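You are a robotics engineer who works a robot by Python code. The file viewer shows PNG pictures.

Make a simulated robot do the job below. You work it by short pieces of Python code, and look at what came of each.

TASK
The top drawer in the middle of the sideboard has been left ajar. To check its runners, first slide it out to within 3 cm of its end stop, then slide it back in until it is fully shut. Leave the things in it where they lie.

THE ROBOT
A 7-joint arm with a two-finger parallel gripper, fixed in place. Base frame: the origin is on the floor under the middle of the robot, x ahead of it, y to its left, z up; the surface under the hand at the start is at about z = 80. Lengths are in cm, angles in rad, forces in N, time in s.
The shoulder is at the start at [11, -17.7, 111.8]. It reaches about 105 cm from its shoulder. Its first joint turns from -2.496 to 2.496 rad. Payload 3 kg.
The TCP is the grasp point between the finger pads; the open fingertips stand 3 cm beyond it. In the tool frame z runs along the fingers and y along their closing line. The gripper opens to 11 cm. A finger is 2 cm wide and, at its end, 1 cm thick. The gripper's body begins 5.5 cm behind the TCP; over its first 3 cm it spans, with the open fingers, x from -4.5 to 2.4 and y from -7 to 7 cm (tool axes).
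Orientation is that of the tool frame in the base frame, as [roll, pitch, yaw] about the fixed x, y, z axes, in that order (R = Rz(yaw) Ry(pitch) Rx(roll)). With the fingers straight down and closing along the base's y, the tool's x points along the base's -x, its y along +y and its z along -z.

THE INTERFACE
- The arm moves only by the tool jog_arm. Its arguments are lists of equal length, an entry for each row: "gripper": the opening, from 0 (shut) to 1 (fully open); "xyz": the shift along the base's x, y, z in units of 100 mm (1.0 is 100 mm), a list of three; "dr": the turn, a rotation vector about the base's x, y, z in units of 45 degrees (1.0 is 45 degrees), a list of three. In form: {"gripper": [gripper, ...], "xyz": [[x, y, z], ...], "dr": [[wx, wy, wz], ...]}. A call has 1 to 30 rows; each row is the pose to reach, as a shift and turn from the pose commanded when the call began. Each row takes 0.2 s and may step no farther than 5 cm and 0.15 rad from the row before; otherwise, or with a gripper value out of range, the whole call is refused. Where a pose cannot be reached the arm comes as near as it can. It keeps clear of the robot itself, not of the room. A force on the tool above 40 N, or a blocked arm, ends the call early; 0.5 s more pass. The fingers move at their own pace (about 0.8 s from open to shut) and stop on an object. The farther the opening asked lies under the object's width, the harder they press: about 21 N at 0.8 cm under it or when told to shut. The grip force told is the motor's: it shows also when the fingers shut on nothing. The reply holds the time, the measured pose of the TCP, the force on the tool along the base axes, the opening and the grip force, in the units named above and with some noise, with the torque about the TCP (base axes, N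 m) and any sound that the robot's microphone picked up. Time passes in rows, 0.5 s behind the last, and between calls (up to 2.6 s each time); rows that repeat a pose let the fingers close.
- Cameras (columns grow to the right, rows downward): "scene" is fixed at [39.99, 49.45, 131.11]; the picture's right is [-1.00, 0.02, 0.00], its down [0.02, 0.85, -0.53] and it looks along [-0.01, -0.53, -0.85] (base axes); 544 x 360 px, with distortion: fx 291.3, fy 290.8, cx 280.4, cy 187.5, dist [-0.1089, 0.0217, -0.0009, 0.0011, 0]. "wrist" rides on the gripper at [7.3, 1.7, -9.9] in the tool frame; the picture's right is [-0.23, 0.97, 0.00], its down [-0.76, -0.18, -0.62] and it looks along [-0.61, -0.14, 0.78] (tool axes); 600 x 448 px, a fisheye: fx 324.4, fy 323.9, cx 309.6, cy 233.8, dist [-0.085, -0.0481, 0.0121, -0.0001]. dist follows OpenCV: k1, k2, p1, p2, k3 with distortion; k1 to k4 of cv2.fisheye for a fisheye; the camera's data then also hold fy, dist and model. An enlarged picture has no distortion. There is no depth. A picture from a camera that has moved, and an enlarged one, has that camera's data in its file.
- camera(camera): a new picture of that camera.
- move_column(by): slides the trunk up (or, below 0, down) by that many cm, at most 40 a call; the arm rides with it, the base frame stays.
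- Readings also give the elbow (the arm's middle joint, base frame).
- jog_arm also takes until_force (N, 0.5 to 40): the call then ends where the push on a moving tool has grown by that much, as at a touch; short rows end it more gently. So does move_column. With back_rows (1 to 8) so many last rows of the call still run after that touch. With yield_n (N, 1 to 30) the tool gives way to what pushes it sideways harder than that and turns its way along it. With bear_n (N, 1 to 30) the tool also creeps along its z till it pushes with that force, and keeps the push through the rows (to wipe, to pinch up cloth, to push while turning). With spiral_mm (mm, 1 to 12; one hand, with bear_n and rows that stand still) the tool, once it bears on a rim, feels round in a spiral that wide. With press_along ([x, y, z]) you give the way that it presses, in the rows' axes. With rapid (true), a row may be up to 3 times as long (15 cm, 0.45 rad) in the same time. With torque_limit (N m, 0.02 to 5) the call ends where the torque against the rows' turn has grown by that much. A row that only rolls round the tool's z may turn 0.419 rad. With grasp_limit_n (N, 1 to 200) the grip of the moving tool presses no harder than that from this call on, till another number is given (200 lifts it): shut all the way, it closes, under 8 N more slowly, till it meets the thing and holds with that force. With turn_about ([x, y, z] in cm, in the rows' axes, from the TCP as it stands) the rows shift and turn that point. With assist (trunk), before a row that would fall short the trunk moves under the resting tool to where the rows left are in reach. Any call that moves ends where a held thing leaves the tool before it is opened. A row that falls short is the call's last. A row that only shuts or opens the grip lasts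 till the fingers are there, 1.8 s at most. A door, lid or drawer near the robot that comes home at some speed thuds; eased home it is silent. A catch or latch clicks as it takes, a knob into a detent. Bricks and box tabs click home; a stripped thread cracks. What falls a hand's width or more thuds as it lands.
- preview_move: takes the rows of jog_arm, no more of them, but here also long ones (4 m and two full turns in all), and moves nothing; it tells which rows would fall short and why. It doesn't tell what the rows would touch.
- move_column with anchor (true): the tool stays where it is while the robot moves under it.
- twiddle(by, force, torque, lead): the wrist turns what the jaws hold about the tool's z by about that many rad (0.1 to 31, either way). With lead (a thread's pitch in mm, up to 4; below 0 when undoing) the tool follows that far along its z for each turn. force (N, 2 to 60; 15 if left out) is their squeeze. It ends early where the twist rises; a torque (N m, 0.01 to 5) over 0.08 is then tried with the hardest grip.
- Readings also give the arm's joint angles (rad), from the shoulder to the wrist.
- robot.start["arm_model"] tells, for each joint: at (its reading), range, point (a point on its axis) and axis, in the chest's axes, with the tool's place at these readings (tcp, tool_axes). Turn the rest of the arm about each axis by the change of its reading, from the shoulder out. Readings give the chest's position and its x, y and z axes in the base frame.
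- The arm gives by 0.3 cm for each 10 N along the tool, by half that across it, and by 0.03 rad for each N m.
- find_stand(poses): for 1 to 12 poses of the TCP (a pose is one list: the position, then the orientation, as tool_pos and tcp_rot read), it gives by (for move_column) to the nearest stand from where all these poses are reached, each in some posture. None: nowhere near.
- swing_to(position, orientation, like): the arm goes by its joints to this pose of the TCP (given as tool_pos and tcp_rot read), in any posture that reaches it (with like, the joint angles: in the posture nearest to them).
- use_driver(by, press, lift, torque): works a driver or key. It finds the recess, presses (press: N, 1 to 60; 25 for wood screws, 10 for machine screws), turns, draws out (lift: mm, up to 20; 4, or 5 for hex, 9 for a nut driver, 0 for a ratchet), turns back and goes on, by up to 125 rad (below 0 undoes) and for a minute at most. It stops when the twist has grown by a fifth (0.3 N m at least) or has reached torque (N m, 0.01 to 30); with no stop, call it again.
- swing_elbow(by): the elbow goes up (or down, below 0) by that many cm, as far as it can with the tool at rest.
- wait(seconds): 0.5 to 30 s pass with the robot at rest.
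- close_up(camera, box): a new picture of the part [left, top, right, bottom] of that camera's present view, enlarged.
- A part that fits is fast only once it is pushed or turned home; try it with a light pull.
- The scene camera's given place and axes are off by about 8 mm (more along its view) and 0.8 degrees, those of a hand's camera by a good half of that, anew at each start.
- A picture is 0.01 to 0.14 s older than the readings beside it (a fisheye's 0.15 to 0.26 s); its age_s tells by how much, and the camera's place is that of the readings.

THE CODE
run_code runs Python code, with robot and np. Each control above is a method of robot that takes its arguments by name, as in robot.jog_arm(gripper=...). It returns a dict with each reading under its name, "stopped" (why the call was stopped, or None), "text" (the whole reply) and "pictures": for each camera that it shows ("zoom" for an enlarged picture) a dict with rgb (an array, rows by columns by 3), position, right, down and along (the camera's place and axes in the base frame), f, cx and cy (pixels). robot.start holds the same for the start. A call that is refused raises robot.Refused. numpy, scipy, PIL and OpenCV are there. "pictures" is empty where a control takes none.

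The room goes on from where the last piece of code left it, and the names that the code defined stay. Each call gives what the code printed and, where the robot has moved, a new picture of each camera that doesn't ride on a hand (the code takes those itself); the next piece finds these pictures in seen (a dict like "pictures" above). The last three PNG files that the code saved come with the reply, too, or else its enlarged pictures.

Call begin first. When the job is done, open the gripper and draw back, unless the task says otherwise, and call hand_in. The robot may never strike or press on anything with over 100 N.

Request:
begin()

```text
The code runs in /workdir/runs/start0.
clock: 0.0
tool_pos: [75.8, -6.89, 86.61]
tcp_rot: [3.139, -0.003, -3.142]
contact_force: [0.0, 0.3, 0.1]
moment: [0.0, 0.01, 0.0]
opening: 11.0
finger_force: 0.1
joint angles: [0.356, 0.606, -0.337, 0.079, 0.173, -0.689, 0.384]
elbow: [55.53, -14.98, 106.61]
trunk travel left (down, up): [-42.5, 46.5]
chest position: [0.32, -0.14, 103.19]
chest axes: [[1.0, 0.0004, -0.0024], [-0.0004, 1.0, 0.0012], [0.0024, -0.0012, 1.0]]
at 0 s; pictures: scene
```

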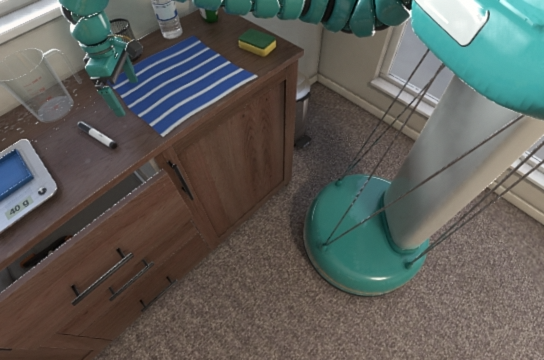

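```python
from PIL import Image
print({k:(v if k!='pictures' else None) for k,v in robot.start.items()})
r=robot.camera(camera='wrist')
print(r['text'])
w=r['pictures']['wrist']; print({k:v for k,v in w.items() if k!='rgb'})
Image.fromarray(w['rgb']).resize((1200,896)).save('w.png')
s=robot.camera(camera='scene')['pictures']['scene'];print({k:v for k,v in s.items() if k!='rgb'})
Image.fromarray(s['rgb']).resize((1632,1080),Image.LANCZOS).save('s.png')
z=robot.close_up(camera='scene',box=[0,140,240,340])['pictures']['zoom'];print({k:v for k,v in z.items() if k!='rgb'}, z['rgb'].shape)
Image.fromarray(z['rgb']).save('z.png')
```

```text
{'stopped': None, 'text': 'clock: 0.0\ntool_pos: [75.8, -6.89, 86.61]\ntcp_rot: [3.139, -0.003, -3.142]\ncontact_force: [0.0, 0.3, 0.1]\nmoment: [0.0, 0.01, 0.0]\nopening: 11.0\nfinger_force: 0.1\njoint angles: [0.356, 0.606, -0.337, 0.079, 0.173, -0.689, 0.384]\nelbow: [55.53, -14.98, 106.61]\ntrunk travel left (down, up): [-42.5, 46.5]\nchest position: [0.32, -0.14, 103.19]\nchest axes: [[1.0, 0.0004, -0.0024], [-0.0004, 1.0, 0.0012], [0.0024, -0.0012, 1.0]]', 'clock': 0.0, 'tool_pos': [75.8, -6.89, 86.61], 'tcp_rot': [3.139, -0.003, -3.142], 'contact_force': [0.0, 0.3, 0.1], 'moment': [0.0, 0.01, 0.0], 'opening': 11.0, 'finger_force': 0.1, 'joint angles': [0.356, 0.606, -0.337, 0.079, 0.173, -0.689, 0.384], 'elbow': [55.53, -14.98, 106.61], 'trunk travel left (down, up)': [-42.5, 46.5], 'chest position': [0.32, -0.14, 103.19], 'chest axes': [[1.0, 0.0004, -0.0024], [-0.0004, 1.0, 0.0012], [0.0024, -0.0012, 1.0]], 'pictures': None, 'arm_model': {'at': [0.3557, 0.60545, -0.33615, 0.07802, 0.17279, -0.68958, 0.38467], 'range': [[-2.46091, 2.46091], [-0.41888, 0.64577], [-0.62832, 0.62832], [-0.29671, 0.64577], [-2.86234, 2.86234], [-0.68068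, 0.68068], [-3.00197, 3.00197]], 'point': [[10.73, -17.58, 8.56], [19.96, -21.02, -7.57], [32.22, -23.28, -4.45], [55.44, -14.77, 3.44], [60.73, -12.62, 6.57], [75.33, -6.71, 3.17], [75.35, -6.72, -2.83]], 'axis': [[0.0024, -0.0012, -1.0], [-1.0446, -2.8123, 0.0009], [0.4607, -0.1718, -1.9386], [1.1738, -3.7744, 0.6134], [0.8123, 0.3307, 0.4804], [1.1272, -2.7802, 0.0079], [0.0038, -0.0013, -1.0]], 'slides': [False, False, False, False, False, False, False], 'tcp': [75.4, -6.73, -16.33], 'tool_axes': [[-1.0, -0.0004, -0.0038], [-0.0004, 1.0, -0.0013], [0.0038, -0.0013, -1.0]]}}
taken
{'position': array([68.59, -5.15, 96.29]), 'right': array([0.2272, 0.9738, 0.0014]), 'down': array([ 0.7624, -0.1788,  0.6219]), 'along': array([ 0.6059, -0.1403, -0.7831]), 'f': 324.4, 'cx': 309.6, 'cy': 233.8, 'fy': 323.9, 'dist': array([-0.085 , -0.0481,  0.0121, -0.0001]), 'model': 'fisheye', 'age_s': 0.221}
{'position': array([ 39.99,  49.45, 131.11]), 'right': array([-0.9998,  0.0217,  0.    ]), 'down': array([ 0.0184,  0.8506, -0.5256]), 'along': array([-0.0114, -0.5254, -0.8508]), 'f': 291.3, 'cx': 280.4, 'cy': 187.5, 'fy': 290.8, 'dist': array([-0.1089,  0.0217, -0.0009,  0.0011,  0.    ]), 'model': 'radial', 'age_s': 0.021}
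{'position': array([ 39.99,  49.45, 131.11]), 'right': array([-0.9998,  0.0217,  0.    ]), 'down': array([ 0.0184,  0.8506, -0.5256]), 'along': array([-0.0114, -0.5254, -0.8508]), 'f': 460.5, 'cx': 515.2, 'cy': 82.9, 'age_s': 0.021} (358, 544, 3)
at 0 s; pictures: w.png, s.png, z.png
```

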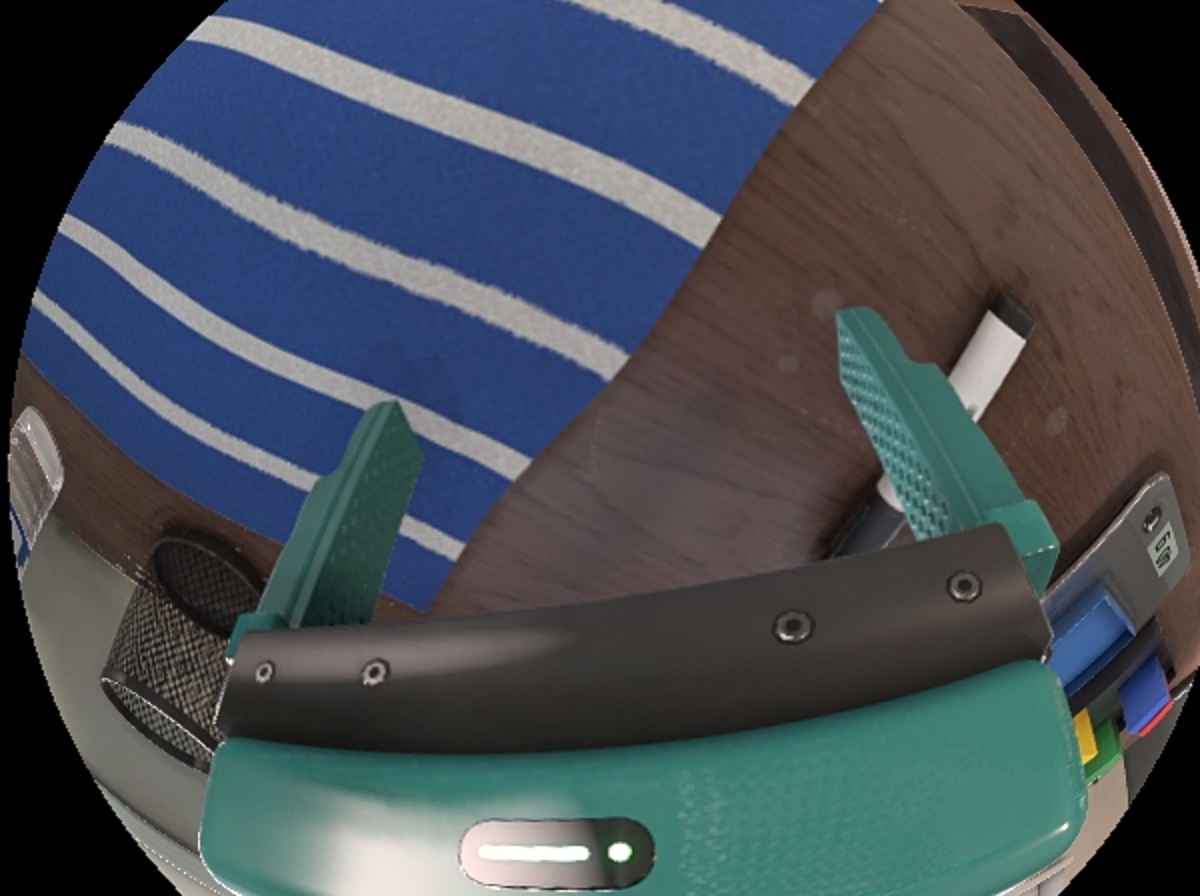

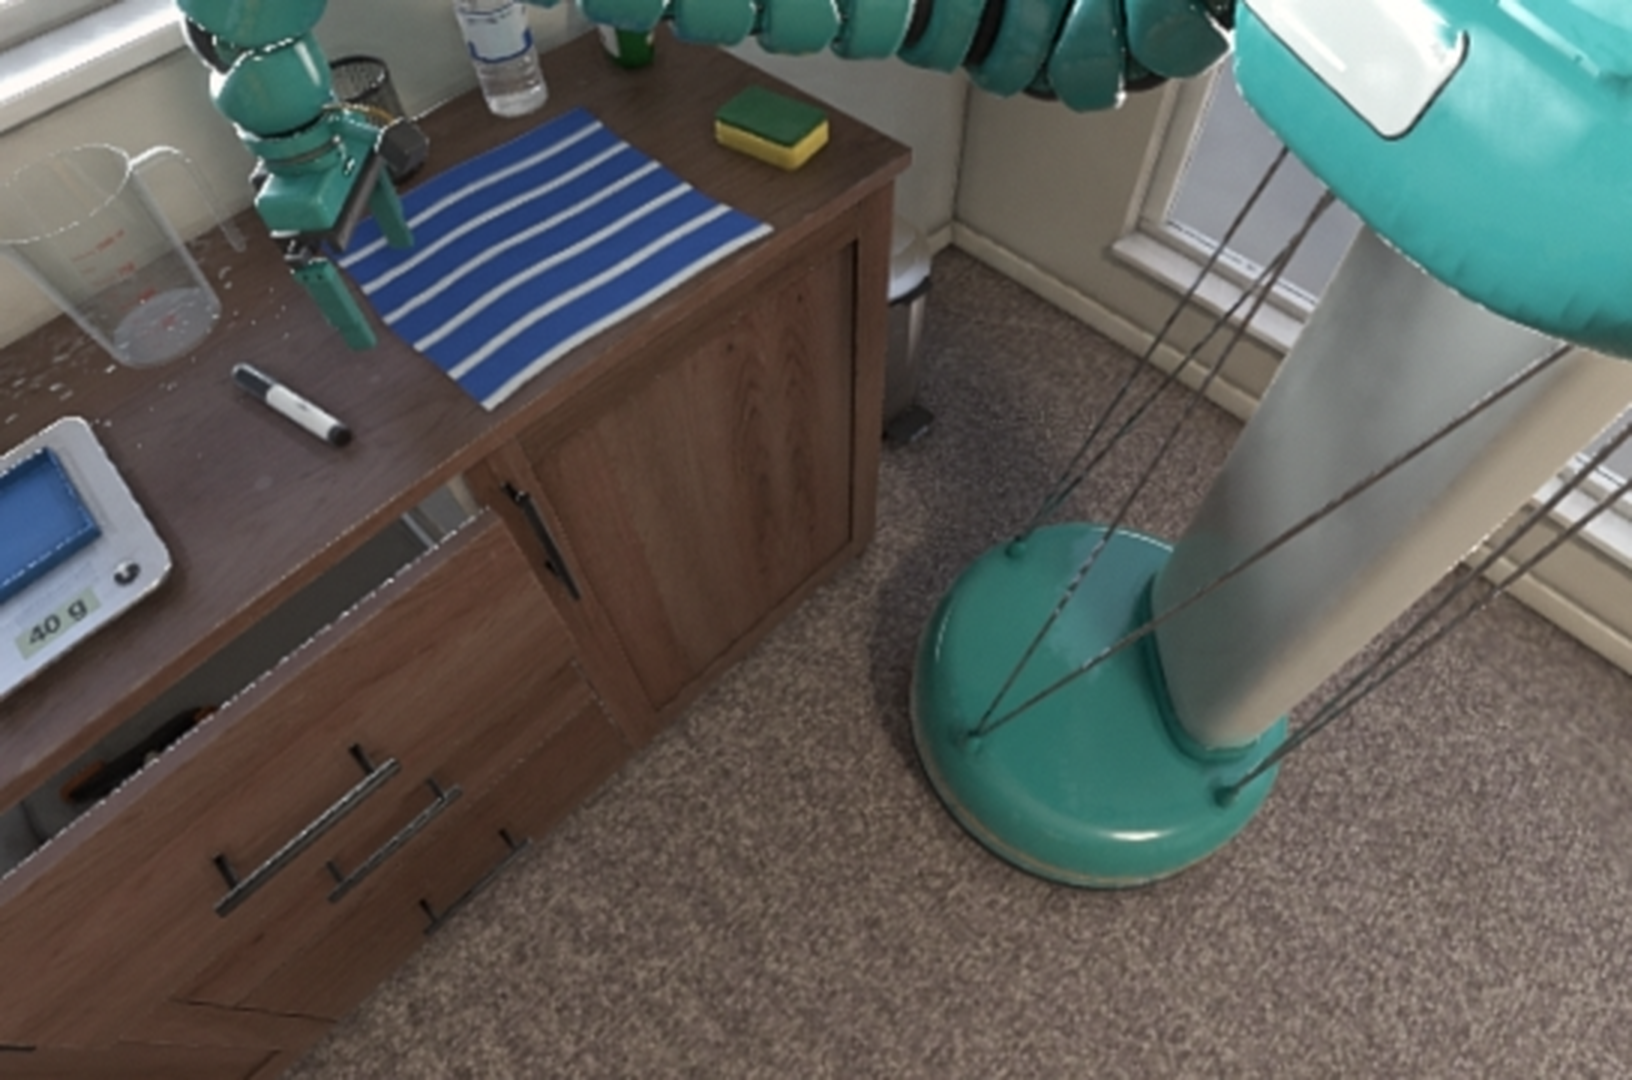

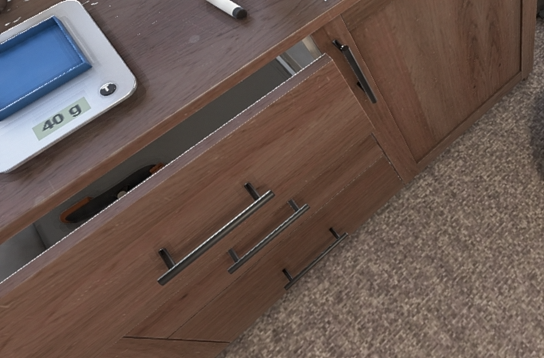

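```python
import cv2
from scipy.spatial.transform import Rotation as Rot
def ray(p,u,v):
    K=np.array([[p['f'],0,p['cx']],[0,p.get('fy',p['f']),p['cy']],[0,0,1.]])
    pt=np.array([[[u,v]]],float)
    m=p.get('model')
    if m=='fisheye': n=cv2.fisheye.undistortPoints(pt,K,np.array(p['dist'],float))[0,0]
    elif m=='radial': n=cv2.undistortPointsIter(pt,K,np.array(p['dist'],float),None,None,(3,100,1e-9))[0,0]
    else: n=np.array([(u-p['cx'])/p['f'],(v-p['cy'])/p['f']])
    d=n[0]*p['right']+n[1]*p['down']+p['along']
    return np.array(p['position']),d/np.linalg.norm(d)
def onz(p,u,v,z):
    o,d=ray(p,u,v); return o+d*(z-o[2])/d[2]
def onplane(p,u,v,P,n):
    o,d=ray(p,u,v); return o+d*((P-o)@n)/(d@n)
def proj(p,X):
    X=np.array(X,float)-p['position']
    c=np.array([X@p['right'],X@p['down'],X@p['along']])
    K=np.array([[p['f'],0,p['cx']],[0,p.get('fy',p['f']),p['cy']],[0,0,1.]])
    m=p.get('model')
    if m=='fisheye': return cv2.fisheye.projectPoints(c.reshape(1,1,3),np.zeros(3),np.zeros(3),K,np.array(p['dist'],float))[0].ravel()
    if m=='radial': return cv2.projectPoints(c.reshape(1,1,3),np.zeros(3),np.zeros(3),K,np.array(p['dist'],float))[0].ravel()
    return (K@(c/c[2]))[:2]
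np.set_printoptions(precision=2,suppress=True)
s0=s
for uv in [(910,152),(490,428),(330,540),(0,785),(700,45)]:
    print(uv,onz(s,(uv[0]+.5)/3-.5,(uv[1]+.5)/3-.5,80))
for uv in [(868,550),(640,745),(290,1078)]:
    print('floor',uv,onz(s,(uv[0]+.5)/3-.5,(uv[1]+.5)/3-.5,0))
for zz in (77,76,75):
  for uv in [(490,510),(0,880)]:
    print('drawer top',uv,onz(s,(uv[0]+.5)/3-.5,(uv[1]+.5)/3-.5,zz))
for zz in (70,68,66,64):
  for uv in [(397,764),(219,910)]:
    print('handle',uv,onz(s,(uv[0]+.5)/3-.5,(uv[1]+.5)/3-.5,zz))
z=robot.close_up(camera='scene',box=[55,230,185,320])['pictures']['zoom']
Image.fromarray(z['rgb']).resize((z['rgb'].shape[1]*2,z['rgb'].shape[0]*2),Image.LANCZOS).save('z.png');z1=z
```

```text
(910, 152) [ 31.47 -30.56  80.  ]
(490, 428) [66.46  4.89 80.  ]
(330, 540) [76.55 15.09 80.  ]
(0, 785) [94.73 33.79 80.  ]
(700, 45) [ 54.31 -53.23  80.  ]
floor (868, 550) [ 33.58 -34.24   0.  ]
floor (640, 745) [70.89  1.53  0.  ]
floor (290, 1078) [116.07  50.23   0.  ]
drawer top (490, 510) [66.34 10.6  77.  ]
drawer top (0, 880) [94.86 39.25 77.  ]
drawer top (490, 510) [66.83  9.88 76.  ]
drawer top (0, 880) [95.87 39.06 76.  ]
drawer top (490, 510) [67.32  9.16 75.  ]
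drawer top (0, 880) [96.89 38.87 75.  ]
handle (397, 764) [72.64 28.55 70.  ]
handle (219, 910) [83.55 39.43 70.  ]
handle (397, 764) [73.71 27.87 68.  ]
handle (219, 910) [84.98 39.1  68.  ]
handle (397, 764) [74.78 27.18 66.  ]
handle (219, 910) [86.4  38.77 66.  ]
handle (397, 764) [75.85 26.5  64.  ]
handle (219, 910) [87.83 38.44 64.  ]
at 0 s; pictures: z.png
```

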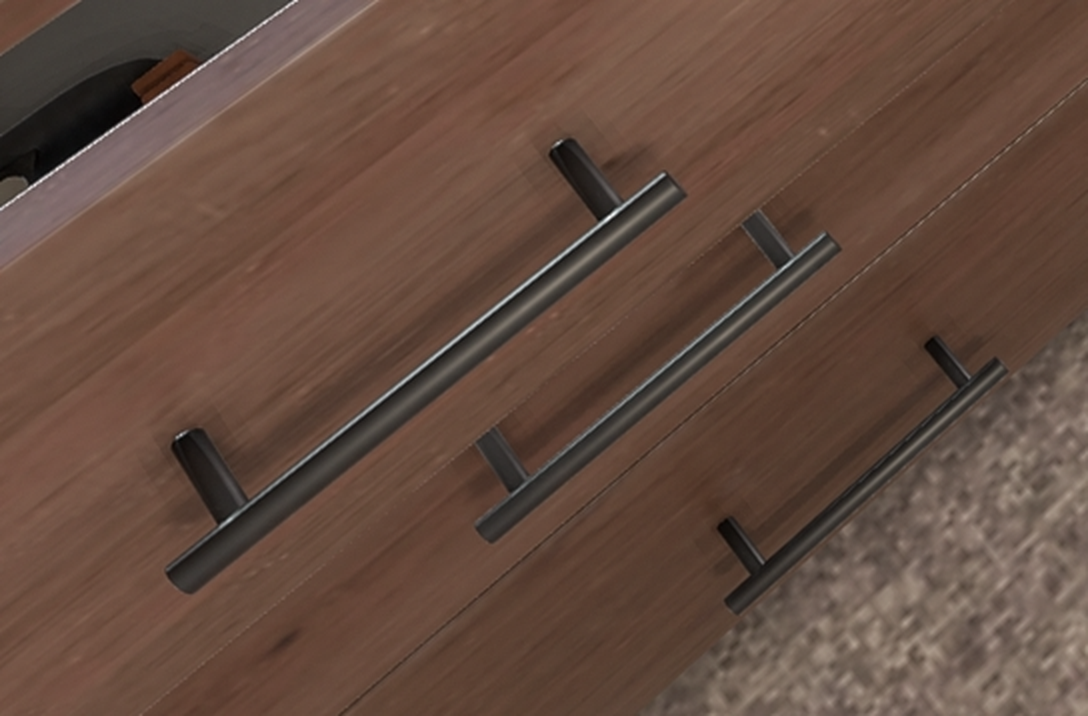

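```python
ang=np.radians(45.4)
t=np.array([np.cos(ang),np.sin(ang),0]); n=np.array([-np.sin(ang),np.cos(ang),0]); up=np.array([0,0,1.])
H=np.array([81.3,32.7,65.])
def Rtool(tilt=0,sgn=1,yaw=0):
    z=-n*np.cos(tilt)-up*np.sin(tilt); x=sgn*t; y=np.cross(z,x)
    return Rot.from_rotvec([0,0,yaw]).as_matrix()@np.array([x,y,z]).T
def pose(P,R): return list(map(float,P))+list(map(float,Rot.from_matrix(R).as_euler('xyz')))
for sgn in (1,-1):
  for tilt in (0,0.3,0.6):
    R=Rtool(tilt,sgn)
    r=robot.find_stand(poses=[pose(H+n*d,R) for d in (-7,0,10,20,30,40,48)])
    print(sgn,tilt,r['text'])
```

```text
1 0 by: None
1 0.3 by: None
1 0.6 by: None
-1 0 by: None
-1 0.3 by: None
-1 0.6 by: None
at 0 s; pictures: scene
```

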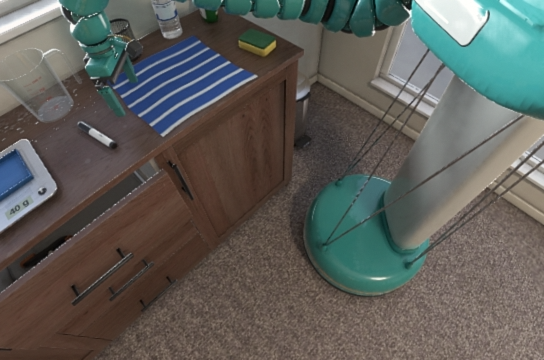

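```python
for sgn in (1,-1):
  for tilt in (0,0.5):
   for yaw in (0,0.35,0.7):
    R=Rtool(tilt,sgn,yaw)
    out=[]
    for d in (-6,0,10,20,30,40):
        r=robot.find_stand(poses=[pose(H+n*d,R)])
        out.append(r.get('by'))
    print(sgn,tilt,yaw,out)
```

```text
1 0 0 [None, None, None, None, None, None]
1 0 0.35 [None, None, None, None, None, None]
1 0 0.7 [None, None, None, None, None, None]
1 0.5 0 [None, None, None, None, None, None]
1 0.5 0.35 [None, None, None, None, None, None]
1 0.5 0.7 [None, None, None, None, None, None]
-1 0 0 [None, None, None, None, None, None]
-1 0 0.35 [None, None, None, None, None, None]
-1 0 0.7 [None, None, None, None, None, None]
-1 0.5 0 [None, None, None, None, None, None]
-1 0.5 0.35 [None, None, None, None, None, None]
-1 0.5 0.7 [None, None, None, None, None, None]
at 0 s; pictures: scene
```

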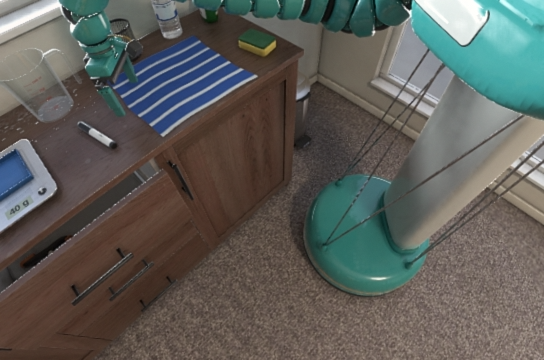

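```python
for off in (0,-4,-6.5):
  for tilt in (0,):
   for yaw in (0.6,0.8,1.0,1.15):
    R=Rtool(tilt,1,yaw)
    out=[]
    for d in (-6,0,15,30,40):
        r=robot.find_stand(poses=[pose(H+t*off+n*d,R)])
        out.append(r.get('by'))
    print(off,tilt,yaw,out)
print(r)
```

```text
0 0 0.6 [None, None, None, None, None]
0 0 0.8 [-40.0, -40.0, None, None, None]
0 0 1.0 [-40.0, -40.0, -40.0, None, None]
0 0 1.15 [-40.0, -40.0, -40.0, -40.0, None]
-4 0 0.6 [-40.0, -40.0, None, None, None]
-4 0 0.8 [-40.0, -40.0, -40.0, None, None]
-4 0 1.0 [-30.0, -30.0, -30.0, -40.0, None]
-4 0 1.15 [-30.0, -20.0, -30.0, -40.0, -40.0]
-6.5 0 0.6 [-40.0, -40.0, -40.0, None, None]
-6.5 0 0.8 [-30.0, -30.0, -30.0, -40.0, None]
-6.5 0 1.0 [-20.0, -20.0, -20.0, -40.0, None]
-6.5 0 1.15 [-20.0, -20.0, -20.0, -30.0, -40.0]
{'stopped': None, 'text': 'by: -40.0', 'by': -40.0, 'pictures': {}}
at 0 s; pictures: scene
```

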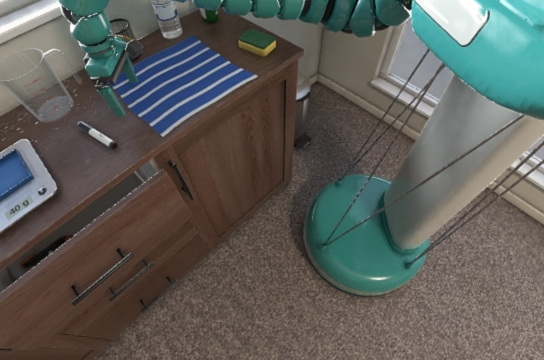

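```python
AM=robot.start['arm_model']
last=robot.start
def cur():
    return np.array(last['tool_pos']),Rot.from_euler('xyz',last['tcp_rot']).as_matrix()
def fk(q,chest):
    T=np.eye(4); pts=[]
    for i in range(7):
        p=np.array(AM['point'][i]); a=np.array(AM['axis'][i])
        pts.append(T[:3,:3]@p+T[:3,3])
        Rm=Rot.from_rotvec(a*(q[i]-AM['at'][i])).as_matrix()
        M=np.eye(4);M[:3,:3]=Rm;M[:3,3]=p-Rm@p
        T=T@M
    pts.append(T[:3,:3]@np.array(AM['tcp'])+T[:3,3])
    return np.array(pts)+np.array(chest), T[:3,:3]@np.array(AM['tool_axes']).T
def show(r):
    global last
    last=r
    P,R=cur()
    print('t',r['clock'],'pos',P,'(t,n)',round(P@t,2),round(P@n,2),'z',R[:,2],'y',R[:,1],'F',r['contact_force'],'M',r['moment'],'open',r['opening'],r['finger_force'],'stop',r['stopped'])
    print('   q',r['joint angles'],'elbow',r['elbow'],'(t,n)',round(np.array(r['elbow'])@t,1),round(np.array(r['elbow'])@n,1),'chest',r['chest position'])
    extra=[l for l in r['text'].split('\n') if l.split(':')[0] not in ('clock','tool_pos','tcp_rot','contact_force','moment','opening','finger_force','joint angles','elbow','trunk travel left (down, up)','chest position','chest axes')]
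    if extra: print('   ',extra)
    return r
def rows(P,R,g,step=3.,astep=0.1,P0=None,R0=None):
    if P0 is None: P0,R0=cur()
    d=np.array(P)-P0; rv=Rot.from_matrix(R@R0.T).as_rotvec()
    N=int(max(1,np.ceil(np.linalg.norm(d)/step),np.ceil(np.linalg.norm(rv)/astep)))
    f=np.arange(1,N+1)/N
    return dict(gripper=[g]*N,xyz=[(d*k/10).tolist() for k in f],dr=[(rv*k/(np.pi/4)).tolist() for k in f])
def snap(name='w.png',k=2):
    w=robot.camera(camera='wrist')['pictures']['wrist']
    Image.fromarray(w['rgb']).resize((600*k,448*k),Image.LANCZOS).save(name); return w
P,R=cur()
a=rows(P+np.array([-3,2,9]),R,1.)
print(robot.preview_move(**a)['text'])
show(robot.jog_arm(**a))
P,R=cur()
a=rows([56,20,96],Rot.from_rotvec([0,0,0.5]).as_matrix()@R,1.)
print(robot.preview_move(**a)['text'])
```

```text
would fall short: row 2, 3, 4 (row 2: joint 2, 6 at its end (1 is at the shoulder); short by 0.6 cm and 0.0 rad; the last pose is in reach with the trunk moved by 10.0 cm; with assist the robot looks for a place from which the rows are in reach)
t 1.8 pos [74.44 -5.88 90.74] (t,n) 48.08 -57.13 z [ 0.  0. -1.] y [0. 1. 0.] F [-0.2, 0.0, 0.2] M [0.02, -0.02, -0.02] open 11.0 0.1 stop None
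   q [0.384, 0.648, -0.354, 0.063, 0.272, -0.695, 0.429] elbow [54.63, -14.77, 110.41] (t,n) 27.8 -49.3 chest [0.31, -0.13, 103.19]
    ['out of reach, approached as far as the arm can: row 2 (row 2: joint 2, 6 at its end (1 is at the shoulder); short by 0.4 cm and 0.0 rad)', "joints allow a turn about the tool's z of: [2.443, -3.316]"]
would fall short: row 1, 2, 3, 4, 5, 6, 7, 8, 9, 10, 11 (row 1: joint 2, 6 at its end (1 is at the shoulder); short by 2.7 cm and 0.035 rad; the last pose is in reach with the trunk moved by 10.0 cm; with assist the robot looks for a place from which the rows are in reach)
at 2 s; pictures: scene
```

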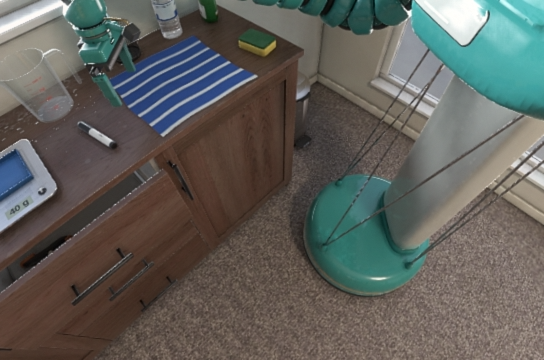

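```python
S=np.array([11.05,-17.7,0])
def swingrows(th,N,g=1.,dz=0):
    P,R=cur(); xs=[];ds=[]
    for k in np.arange(1,N+1)/N:
        Q=Rot.from_rotvec([0,0,th*k]).as_matrix()
        xs.append(((S+Q@(P-S)-P+up*dz*k)/10).tolist()); ds.append([0,0,th*k/(np.pi/4)])
    return dict(gripper=[g]*N,xyz=xs,dr=ds)
def do(a,**kw):
    pv=robot.preview_move(**a)['text']
    if 'fall short' in pv and not pv.startswith('no'):
        print('PREVIEW',pv); return None
    return show(robot.jog_arm(**a,**kw))
a=swingrows(0.55,16,dz=-0.5)
print(robot.preview_move(**a)['text'])
do(a)
w1=snap()
```

```text
every row is in reach
t 5.5 pos [58.89 25.39 90.26] (t,n) 59.43 -24.1 z [ 0.  0. -1.] y [-0.52  0.86  0.  ] F [-0.8, -0.3, 0.2] M [-0.02, -0.06, -0.01] open 11.0 0.0 stop None
   q [-0.148, 0.66, -0.368, 0.044, 0.3, -0.677, 0.433] elbow [46.44, 7.28, 111.08] (t,n) 37.8 -28.0 chest [0.28, 0.01, 103.35]
    ["joints allow a turn about the tool's z of: [2.443, -3.316]"]
at 6 s; pictures: scene, w.png
```

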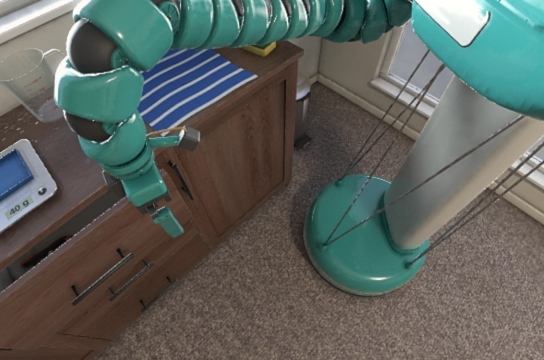

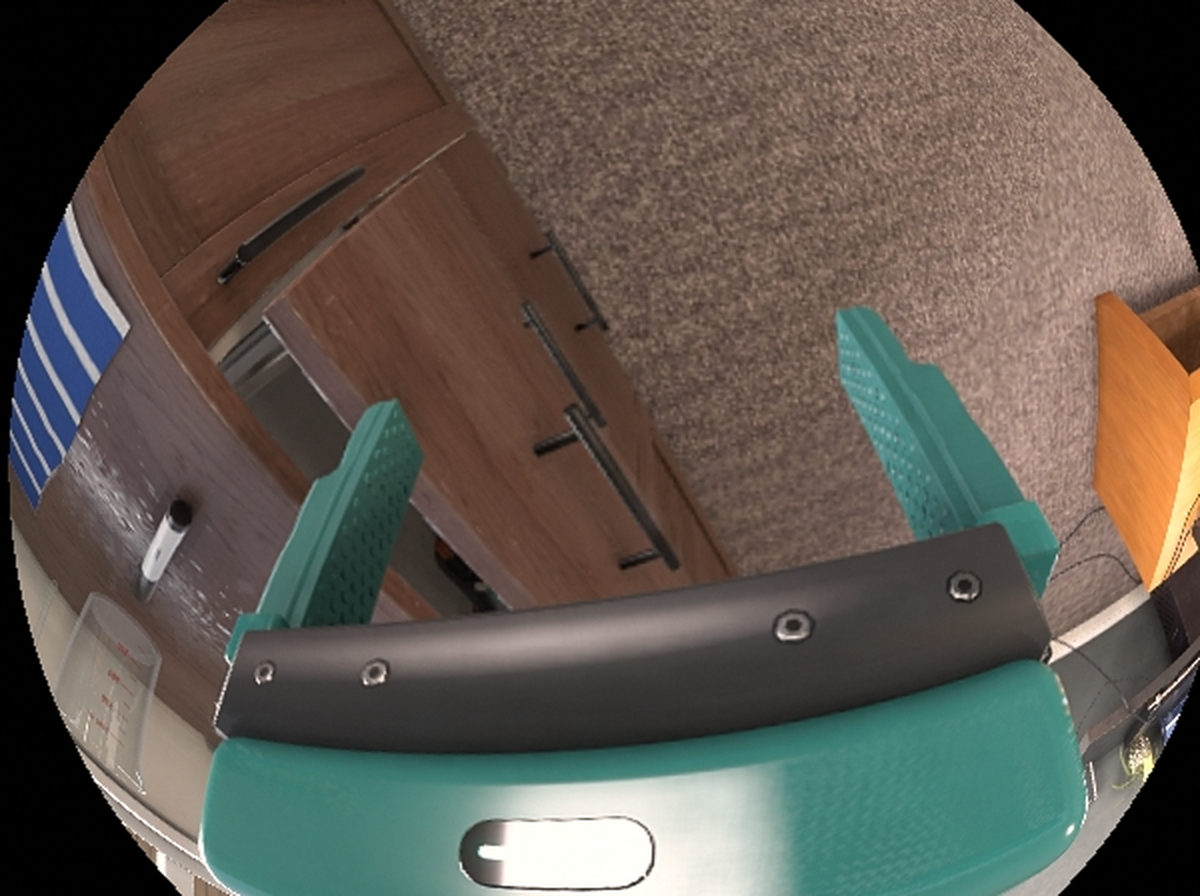

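```python
def tri(obs):
    A=np.zeros((3,3));b=np.zeros(3);rs=[]
    for p,u,v in obs:
        o,d=ray(p,u,v);M=np.eye(3)-np.outer(d,d);A+=M;b+=M@o;rs.append((M,o))
    X=np.linalg.solve(A,b)
    return X,[round(float(np.linalg.norm(M@(X-o))),2) for M,o in rs]
h=lambda u,v,k=2:((u+.5)/k-.5,(v+.5)/k-.5)
def rep(nm,X): print(nm,X[0],'t',round(X[0]@t,2),'n',round(X[0]@n,2),X[1])
rep('near end',tri([(z1,*h(676,185)),(w1,*h(571,410))]))
rep('far end',tri([(z1,*h(178,581)),(w1,*h(675,567))]))
rep('near post foot',tri([(z1,*h(562,150)),(w1,*h(538,449))]))
rep('far post foot',tri([(z1,*h(187,441)),(w1,*h(622,564))]))
rep('2nd near end',tri([(z1,*h(832,241)),(w1,*h(526,305))]))
rep('3rd near end',tri([(z1,*h(1001,366)),(w1,*h(550,233))]))
rep('panel corner inner',tri([(s0,*h(488,509,3)),(w1,*h(263,314))]))
rep('marker tip',tri([(s0,*h(342,436,3)),(w1,*h(181,510))]))
rep('cloth corner',tri([(s0,*h(489,409,3)),(w1,*h(130,328))]))
print('orange foot',onz(w1,*h(1097,487),0),onz(w1,*h(1100,297),0))
```

```text
near end [74.64 27.18 65.67] t 71.76 n -34.06 [0.15, 0.15]
far end [86.55 38.99 65.46] t 88.53 n -34.25 [0.14, 0.14]
near post foot [78.74 25.88 65.38] t 73.71 n -37.89 [0.29, 0.29]
far post foot [87.9  34.94 65.19] t 86.6 n -38.06 [0.23, 0.23]
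2nd near end [78.74 22.36 43.82] t 71.21 n -40.36 [0.27, 0.27]
3rd near end [78.09 22.46 22.38] t 70.82 n -39.83 [0.27, 0.27]
panel corner inner [66.34 10.62 76.85] t 54.14 n -39.78 [0.26, 0.26]
marker tip [79.31  4.59 78.76] t 58.95 n -53.25 [0.34, 0.34]
cloth corner [68.52  0.48 76.96] t 48.45 n -48.45 [0.26, 0.26]
orange foot [ 92.73 177.65   0.  ] [ 48.42 134.31   0.  ]
at 6 s; pictures: none, as the robot has not moved
```

```python
TN=lambda a,b,c: t*a+n*b+up*c
Rg=Rtool(0,1,1.0)
print(robot.find_stand(poses=[pose(TN(76,nn,65.5),Rg) for nn in (-41,-34,-25,-15,-10,-5)])['text'])
a=rows(TN(74,-21,103),Rg,1.,step=2,astep=0.08)
print(len(a['xyz']),robot.preview_move(**a)['text'])
do(a)
w2=snap()
```

```text
by: -40.0
29 every row is in reach
t 12.2 pos [ 66.96  38.07 102.97] (t,n) 74.12 -20.95 z [0.98 0.22 0.  ] y [-0.  0.  1.] F [-0.8, -1.2, -1.0] M [0.04, 0.03, 0.01] open 11.0 0.0 stop None
   q [-0.824, 0.394, -0.182, 0.283, -1.182, -0.349, 2.22] elbow [33.49, 19.77, 89.58] (t,n) 37.6 -10.0 chest [0.08, 0.06, 103.47]
    ["joints allow a turn about the tool's z of: [0.698, -5.76]"]
at 12 s; pictures: scene, w.png
```

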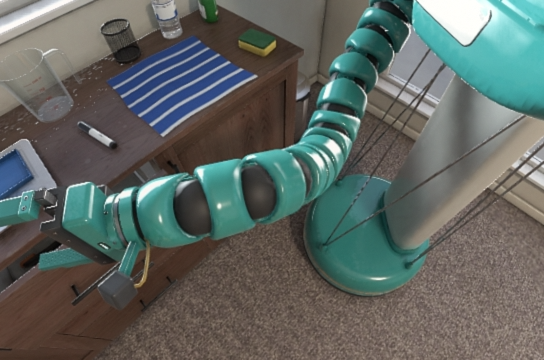

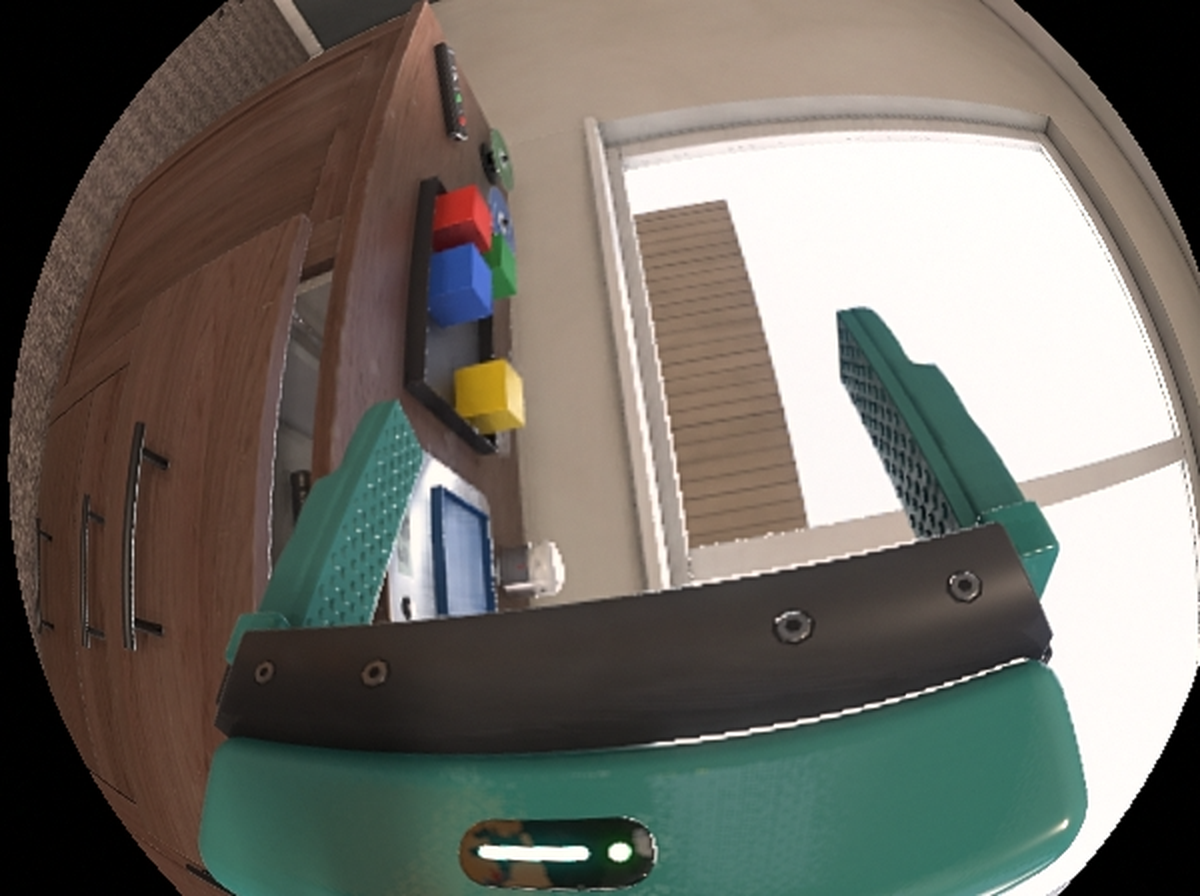

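```python
show(robot.move_column(by=-20))
w3=snap('w3.png')
show(robot.move_column(by=-17.5))
w4=snap('w4.png')
```

```text
t 15.2 pos [66.8  38.11 83.19] (t,n) 74.04 -20.8 z [0.98 0.22 0.  ] y [-0.    0.01  1.  ] F [-0.5, -0.5, 0.2] M [0.04, 0.0, 0.02] open 11.0 0.2 stop None
   q [-0.819, 0.396, -0.185, 0.281, -1.182, -0.349, 2.217] elbow [33.33, 19.74, 69.61] (t,n) 37.5 -9.9 chest [0.09, -0.03, 83.17]
t 18.0 pos [66.91 37.97 65.61] (t,n) 74.02 -20.98 z [0.98 0.22 0.  ] y [-0.    0.01  1.  ] F [0.5, -0.4, -0.7] M [-0.01, 0.0, 0.0] open 11.0 0.0 stop None
   q [-0.81, 0.394, -0.192, 0.281, -1.194, -0.347, 2.225] elbow [33.2, 19.63, 52.14] (t,n) 37.3 -9.9 chest [0.12, 0.08, 66.04]
at 18 s; pictures: scene, w3.png, w4.png
```

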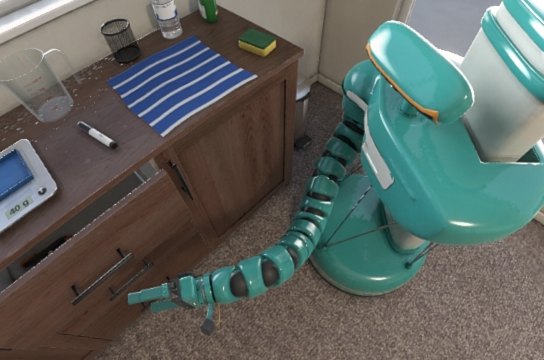

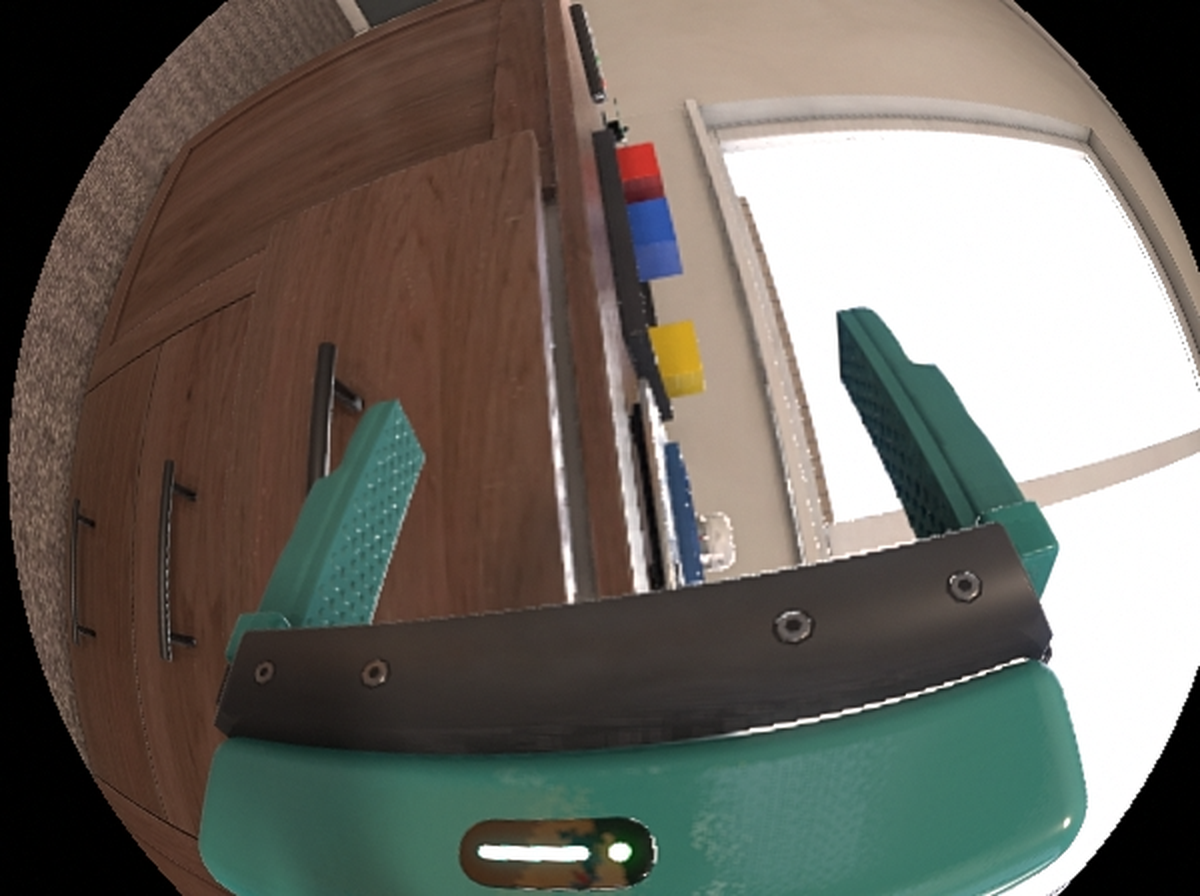

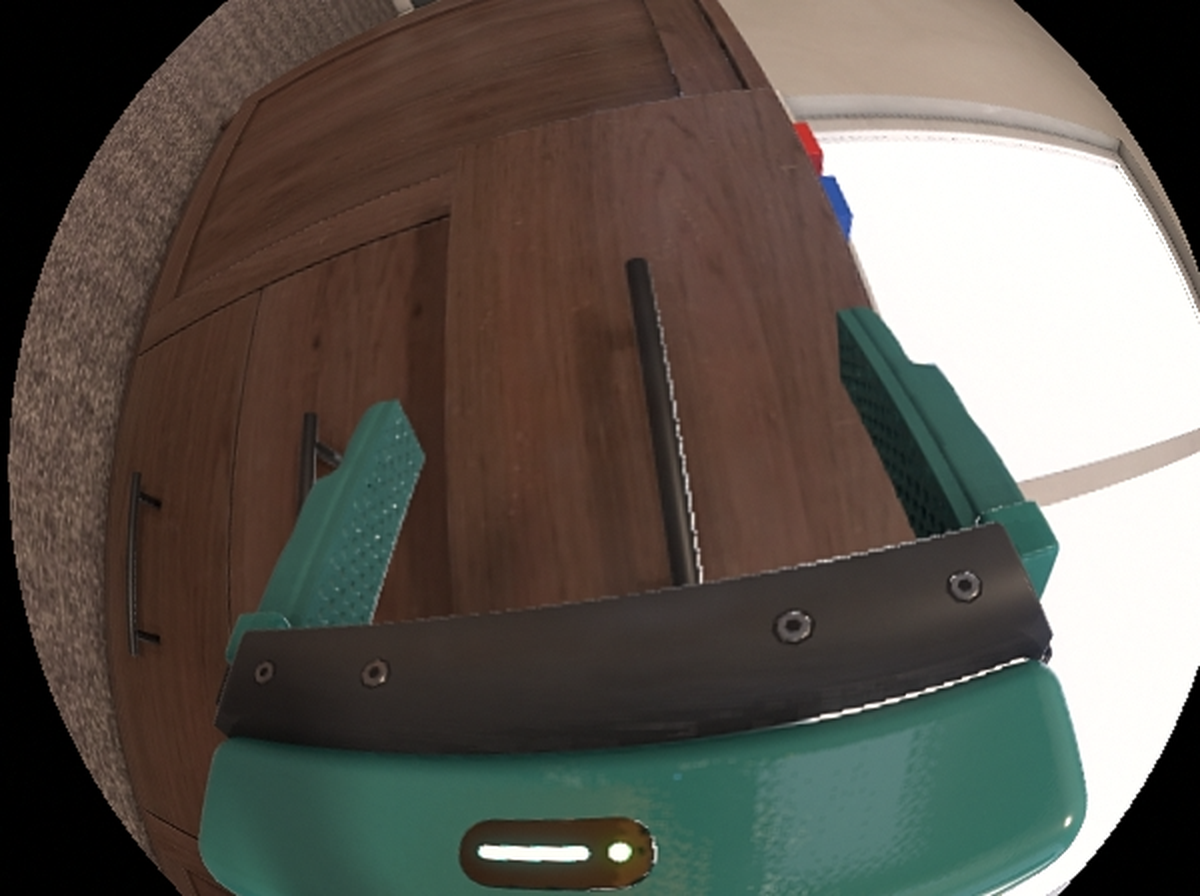

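```python
rep('far end',tri([(w1,*h(675,567)),(w2,*h(141,423)),(w3,*h(326,344)),(w4,*h(636,260))]))
rep('near end',tri([(w1,*h(571,410)),(w2,*h(129,648))]))
rep('far post foot',tri([(w1,*h(622,564)),(w2,*h(166,463)),(w3,*h(359,404))]))
rep('near post foot',tri([(w1,*h(538,449)),(w2,*h(160,630))]))
rep('2nd far end',tri([(w2,*h(87,495)),(w3,*h(169,461)),(w4,*h(310,413))]))
do(rows(TN(74,-29,65.5),Rg,0.6,step=1.5))
w5=snap()
z=robot.close_up(camera='scene',box=[55,230,185,320])['pictures']['zoom']
Image.fromarray(z['rgb']).resize((z['rgb'].shape[1]*2,z['rgb'].shape[0]*2),Image.LANCZOS).save('z.png');z2=z
```

```text
far end [86.66 39.05 65.54] t 88.65 n -34.28 [0.25, 0.2, 0.07, 0.11]
near end [74.69 27.17 65.63] t 71.79 n -34.11 [0.18, 0.18]
far post foot [87.61 34.93 65.74] t 86.38 n -37.85 [0.41, 0.27, 0.17]
near post foot [78.68 25.89 65.47] t 73.68 n -37.85 [0.3, 0.3]
2nd far end [91.95 34.08 41.68] t 88.83 n -41.54 [0.09, 0.08, 0.15]
t 19.7 pos [72.58 32.41 65.44] (t,n) 74.04 -28.92 z [ 0.98  0.22 -0.  ] y [ 0. -0.  1.] F [-0.6, 1.1, 0.5] M [0.05, 0.02, 0.02] open 6.56 0.0 stop None
   q [-0.674, 0.382, -0.199, 0.3, -1.056, -0.328, 2.112] elbow [37.6, 16.03, 51.33] (t,n) 37.8 -15.5 chest [0.13, 0.07, 66.03]
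    ["joints allow a turn about the tool's z of: [0.873, -5.585]"]
at 20 s; pictures: scene, w.png, z.png
```

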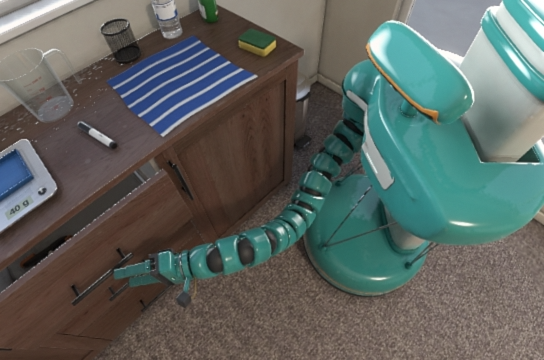

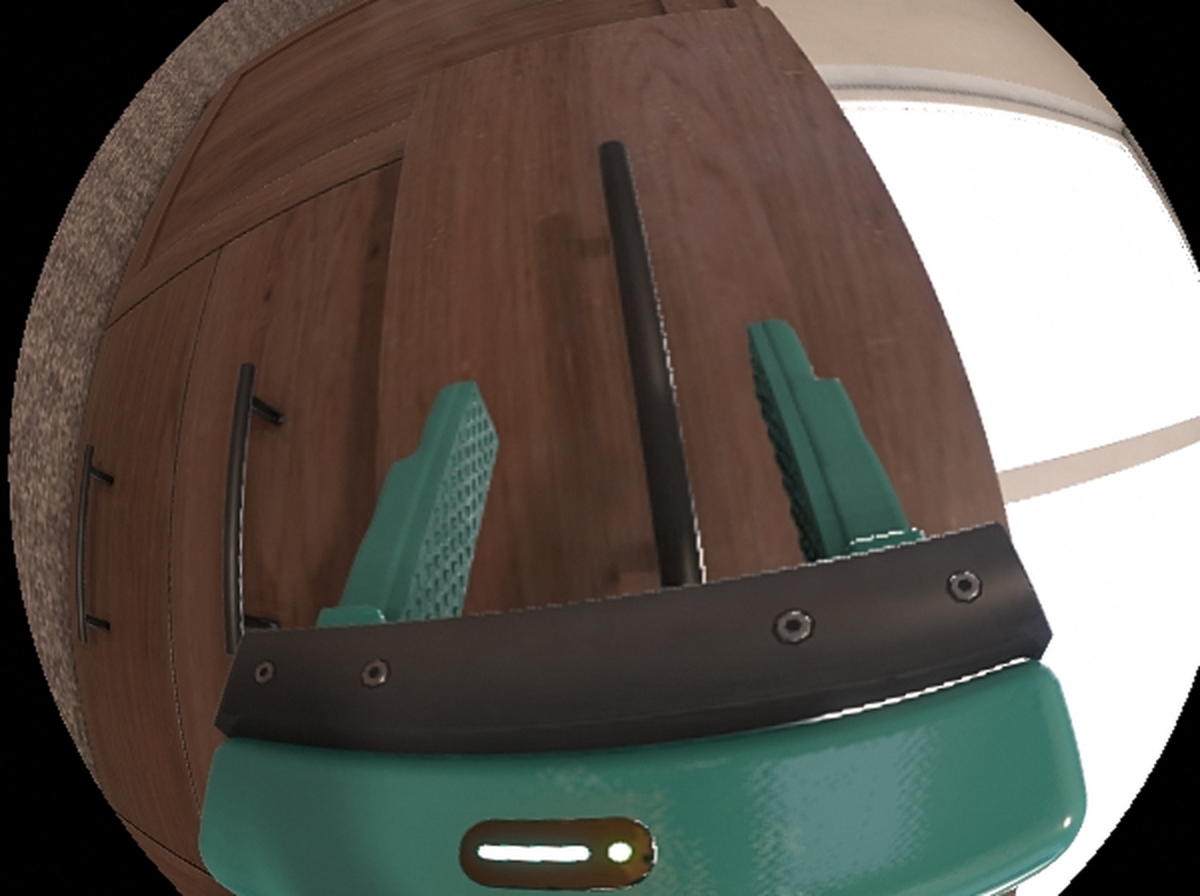

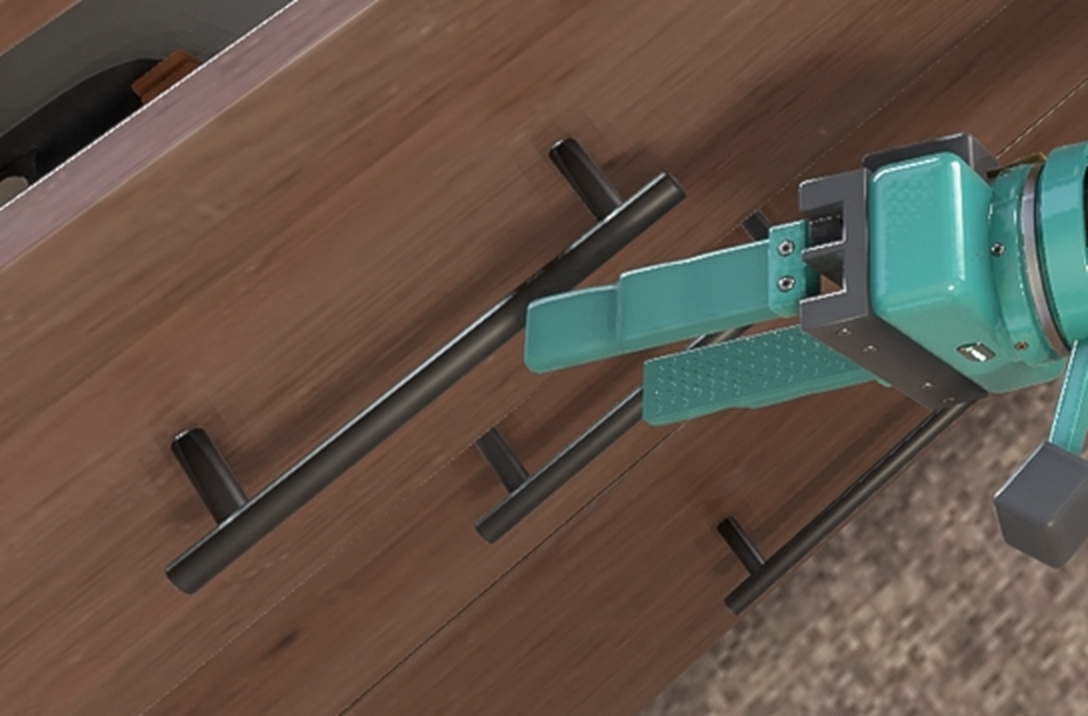

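```python
P,R=cur(); op=last['opening']
for nm,l in [('upper outer +x',(1,op/2+0.6,3)),('upper outer -x',(-1,op/2+0.6,3)),('lower inner +x',(1,-op/2,3)),('lower inner -x',(-1,-op/2,3)),('upper inner +x',(1,op/2,3)),('upper inner -x',(-1,op/2,3))]:
    X=P+R@np.array(l); print(nm,proj(z2,X)*2+.5,proj(w5,X)*2+.5)
print('tcp',proj(w5,P)*2+.5)
rep('far end',tri([(w3,*h(326,344)),(w4,*h(636,260)),(w5,*h(611,143))]))
rep('lower tip +x',tri([(z2,*h(646,423)),(w5,*h(474,381))])); X=P+R@np.array((1,-op/2,3));print(X,X@t,X@n)
rep('lower tip -x',tri([(z2,*h(643,364)),(w5,*h(498,437))])); X=P+R@np.array((-1,-op/2,3));print(X,X@t,X@n)
for tt in (74,76,80,85,88.6): print(tt,proj(w5,TN(tt,-34.15,65.55))*2+.5)
```

```text
upper outer +x [544.29 373.37] [789.05 306.04]
upper outer -x [548.69 307.3 ] [797.05 381.02]
lower inner +x [654.92 427.1 ] [479.68 368.06]
lower inner -x [657.24 366.18] [506.75 436.04]
upper inner +x [554.41 378.28] [763.22 310.18]
upper inner -x [558.6  312.68] [772.9  385.22]
tcp [629.74 454.21]
far end [86.64 39.11 65.64] t 88.68 n -34.23 [0.06, 0.1, 0.09]
lower tip +x [75.82 33.72 61.73] t 77.24 n -30.31 [0.09, 0.09]
[75.29 34.04 62.16] 77.10056183634036 -29.707262547652928
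lower tip -x [76.46 31.86 61.67] t 76.37 n -32.07 [0.03, 0.03]
[75.72 32.09 62.15] 76.01259937561365 -31.385452550027743
74 [668.82 517.54]
76 [658.17 447.92]
80 [638.41 325.42]
85 [618.07 207.51]
88.6 [606.52 144.17]
at 20 s; pictures: none, as the robot has not moved
```

```python
do(rows(TN(75.8,-34.0,65.7),Rg,0.45,step=0.7),until_force=5)
w6=snap()
def zoom(box=[55,230,185,320],name='z.png'):
    z=robot.close_up(camera='scene',box=box)['pictures']['zoom']
    Image.fromarray(z['rgb']).resize((z['rgb'].shape[1]*2,z['rgb'].shape[0]*2),Image.LANCZOS).save(name);return z
z3=zoom()
```

```text
t 22.3 pos [77.31 30.2  65.85] (t,n) 75.79 -33.84 z [ 0.97  0.22 -0.  ] y [ 0. -0.  1.] F [-0.2, -0.6, -0.7] M [0.01, 0.01, -0.02] open 4.95 0.1 stop None
   q [-0.585, 0.403, -0.185, 0.272, -0.955, -0.304, 2.115] elbow [41.54, 13.98, 52.54] (t,n) 39.1 -19.8 chest [0.15, 0.06, 66.03]
    ["joints allow a turn about the tool's z of: [0.873, -5.934]"]
at 22 s; pictures: scene, w.png, z.png
```

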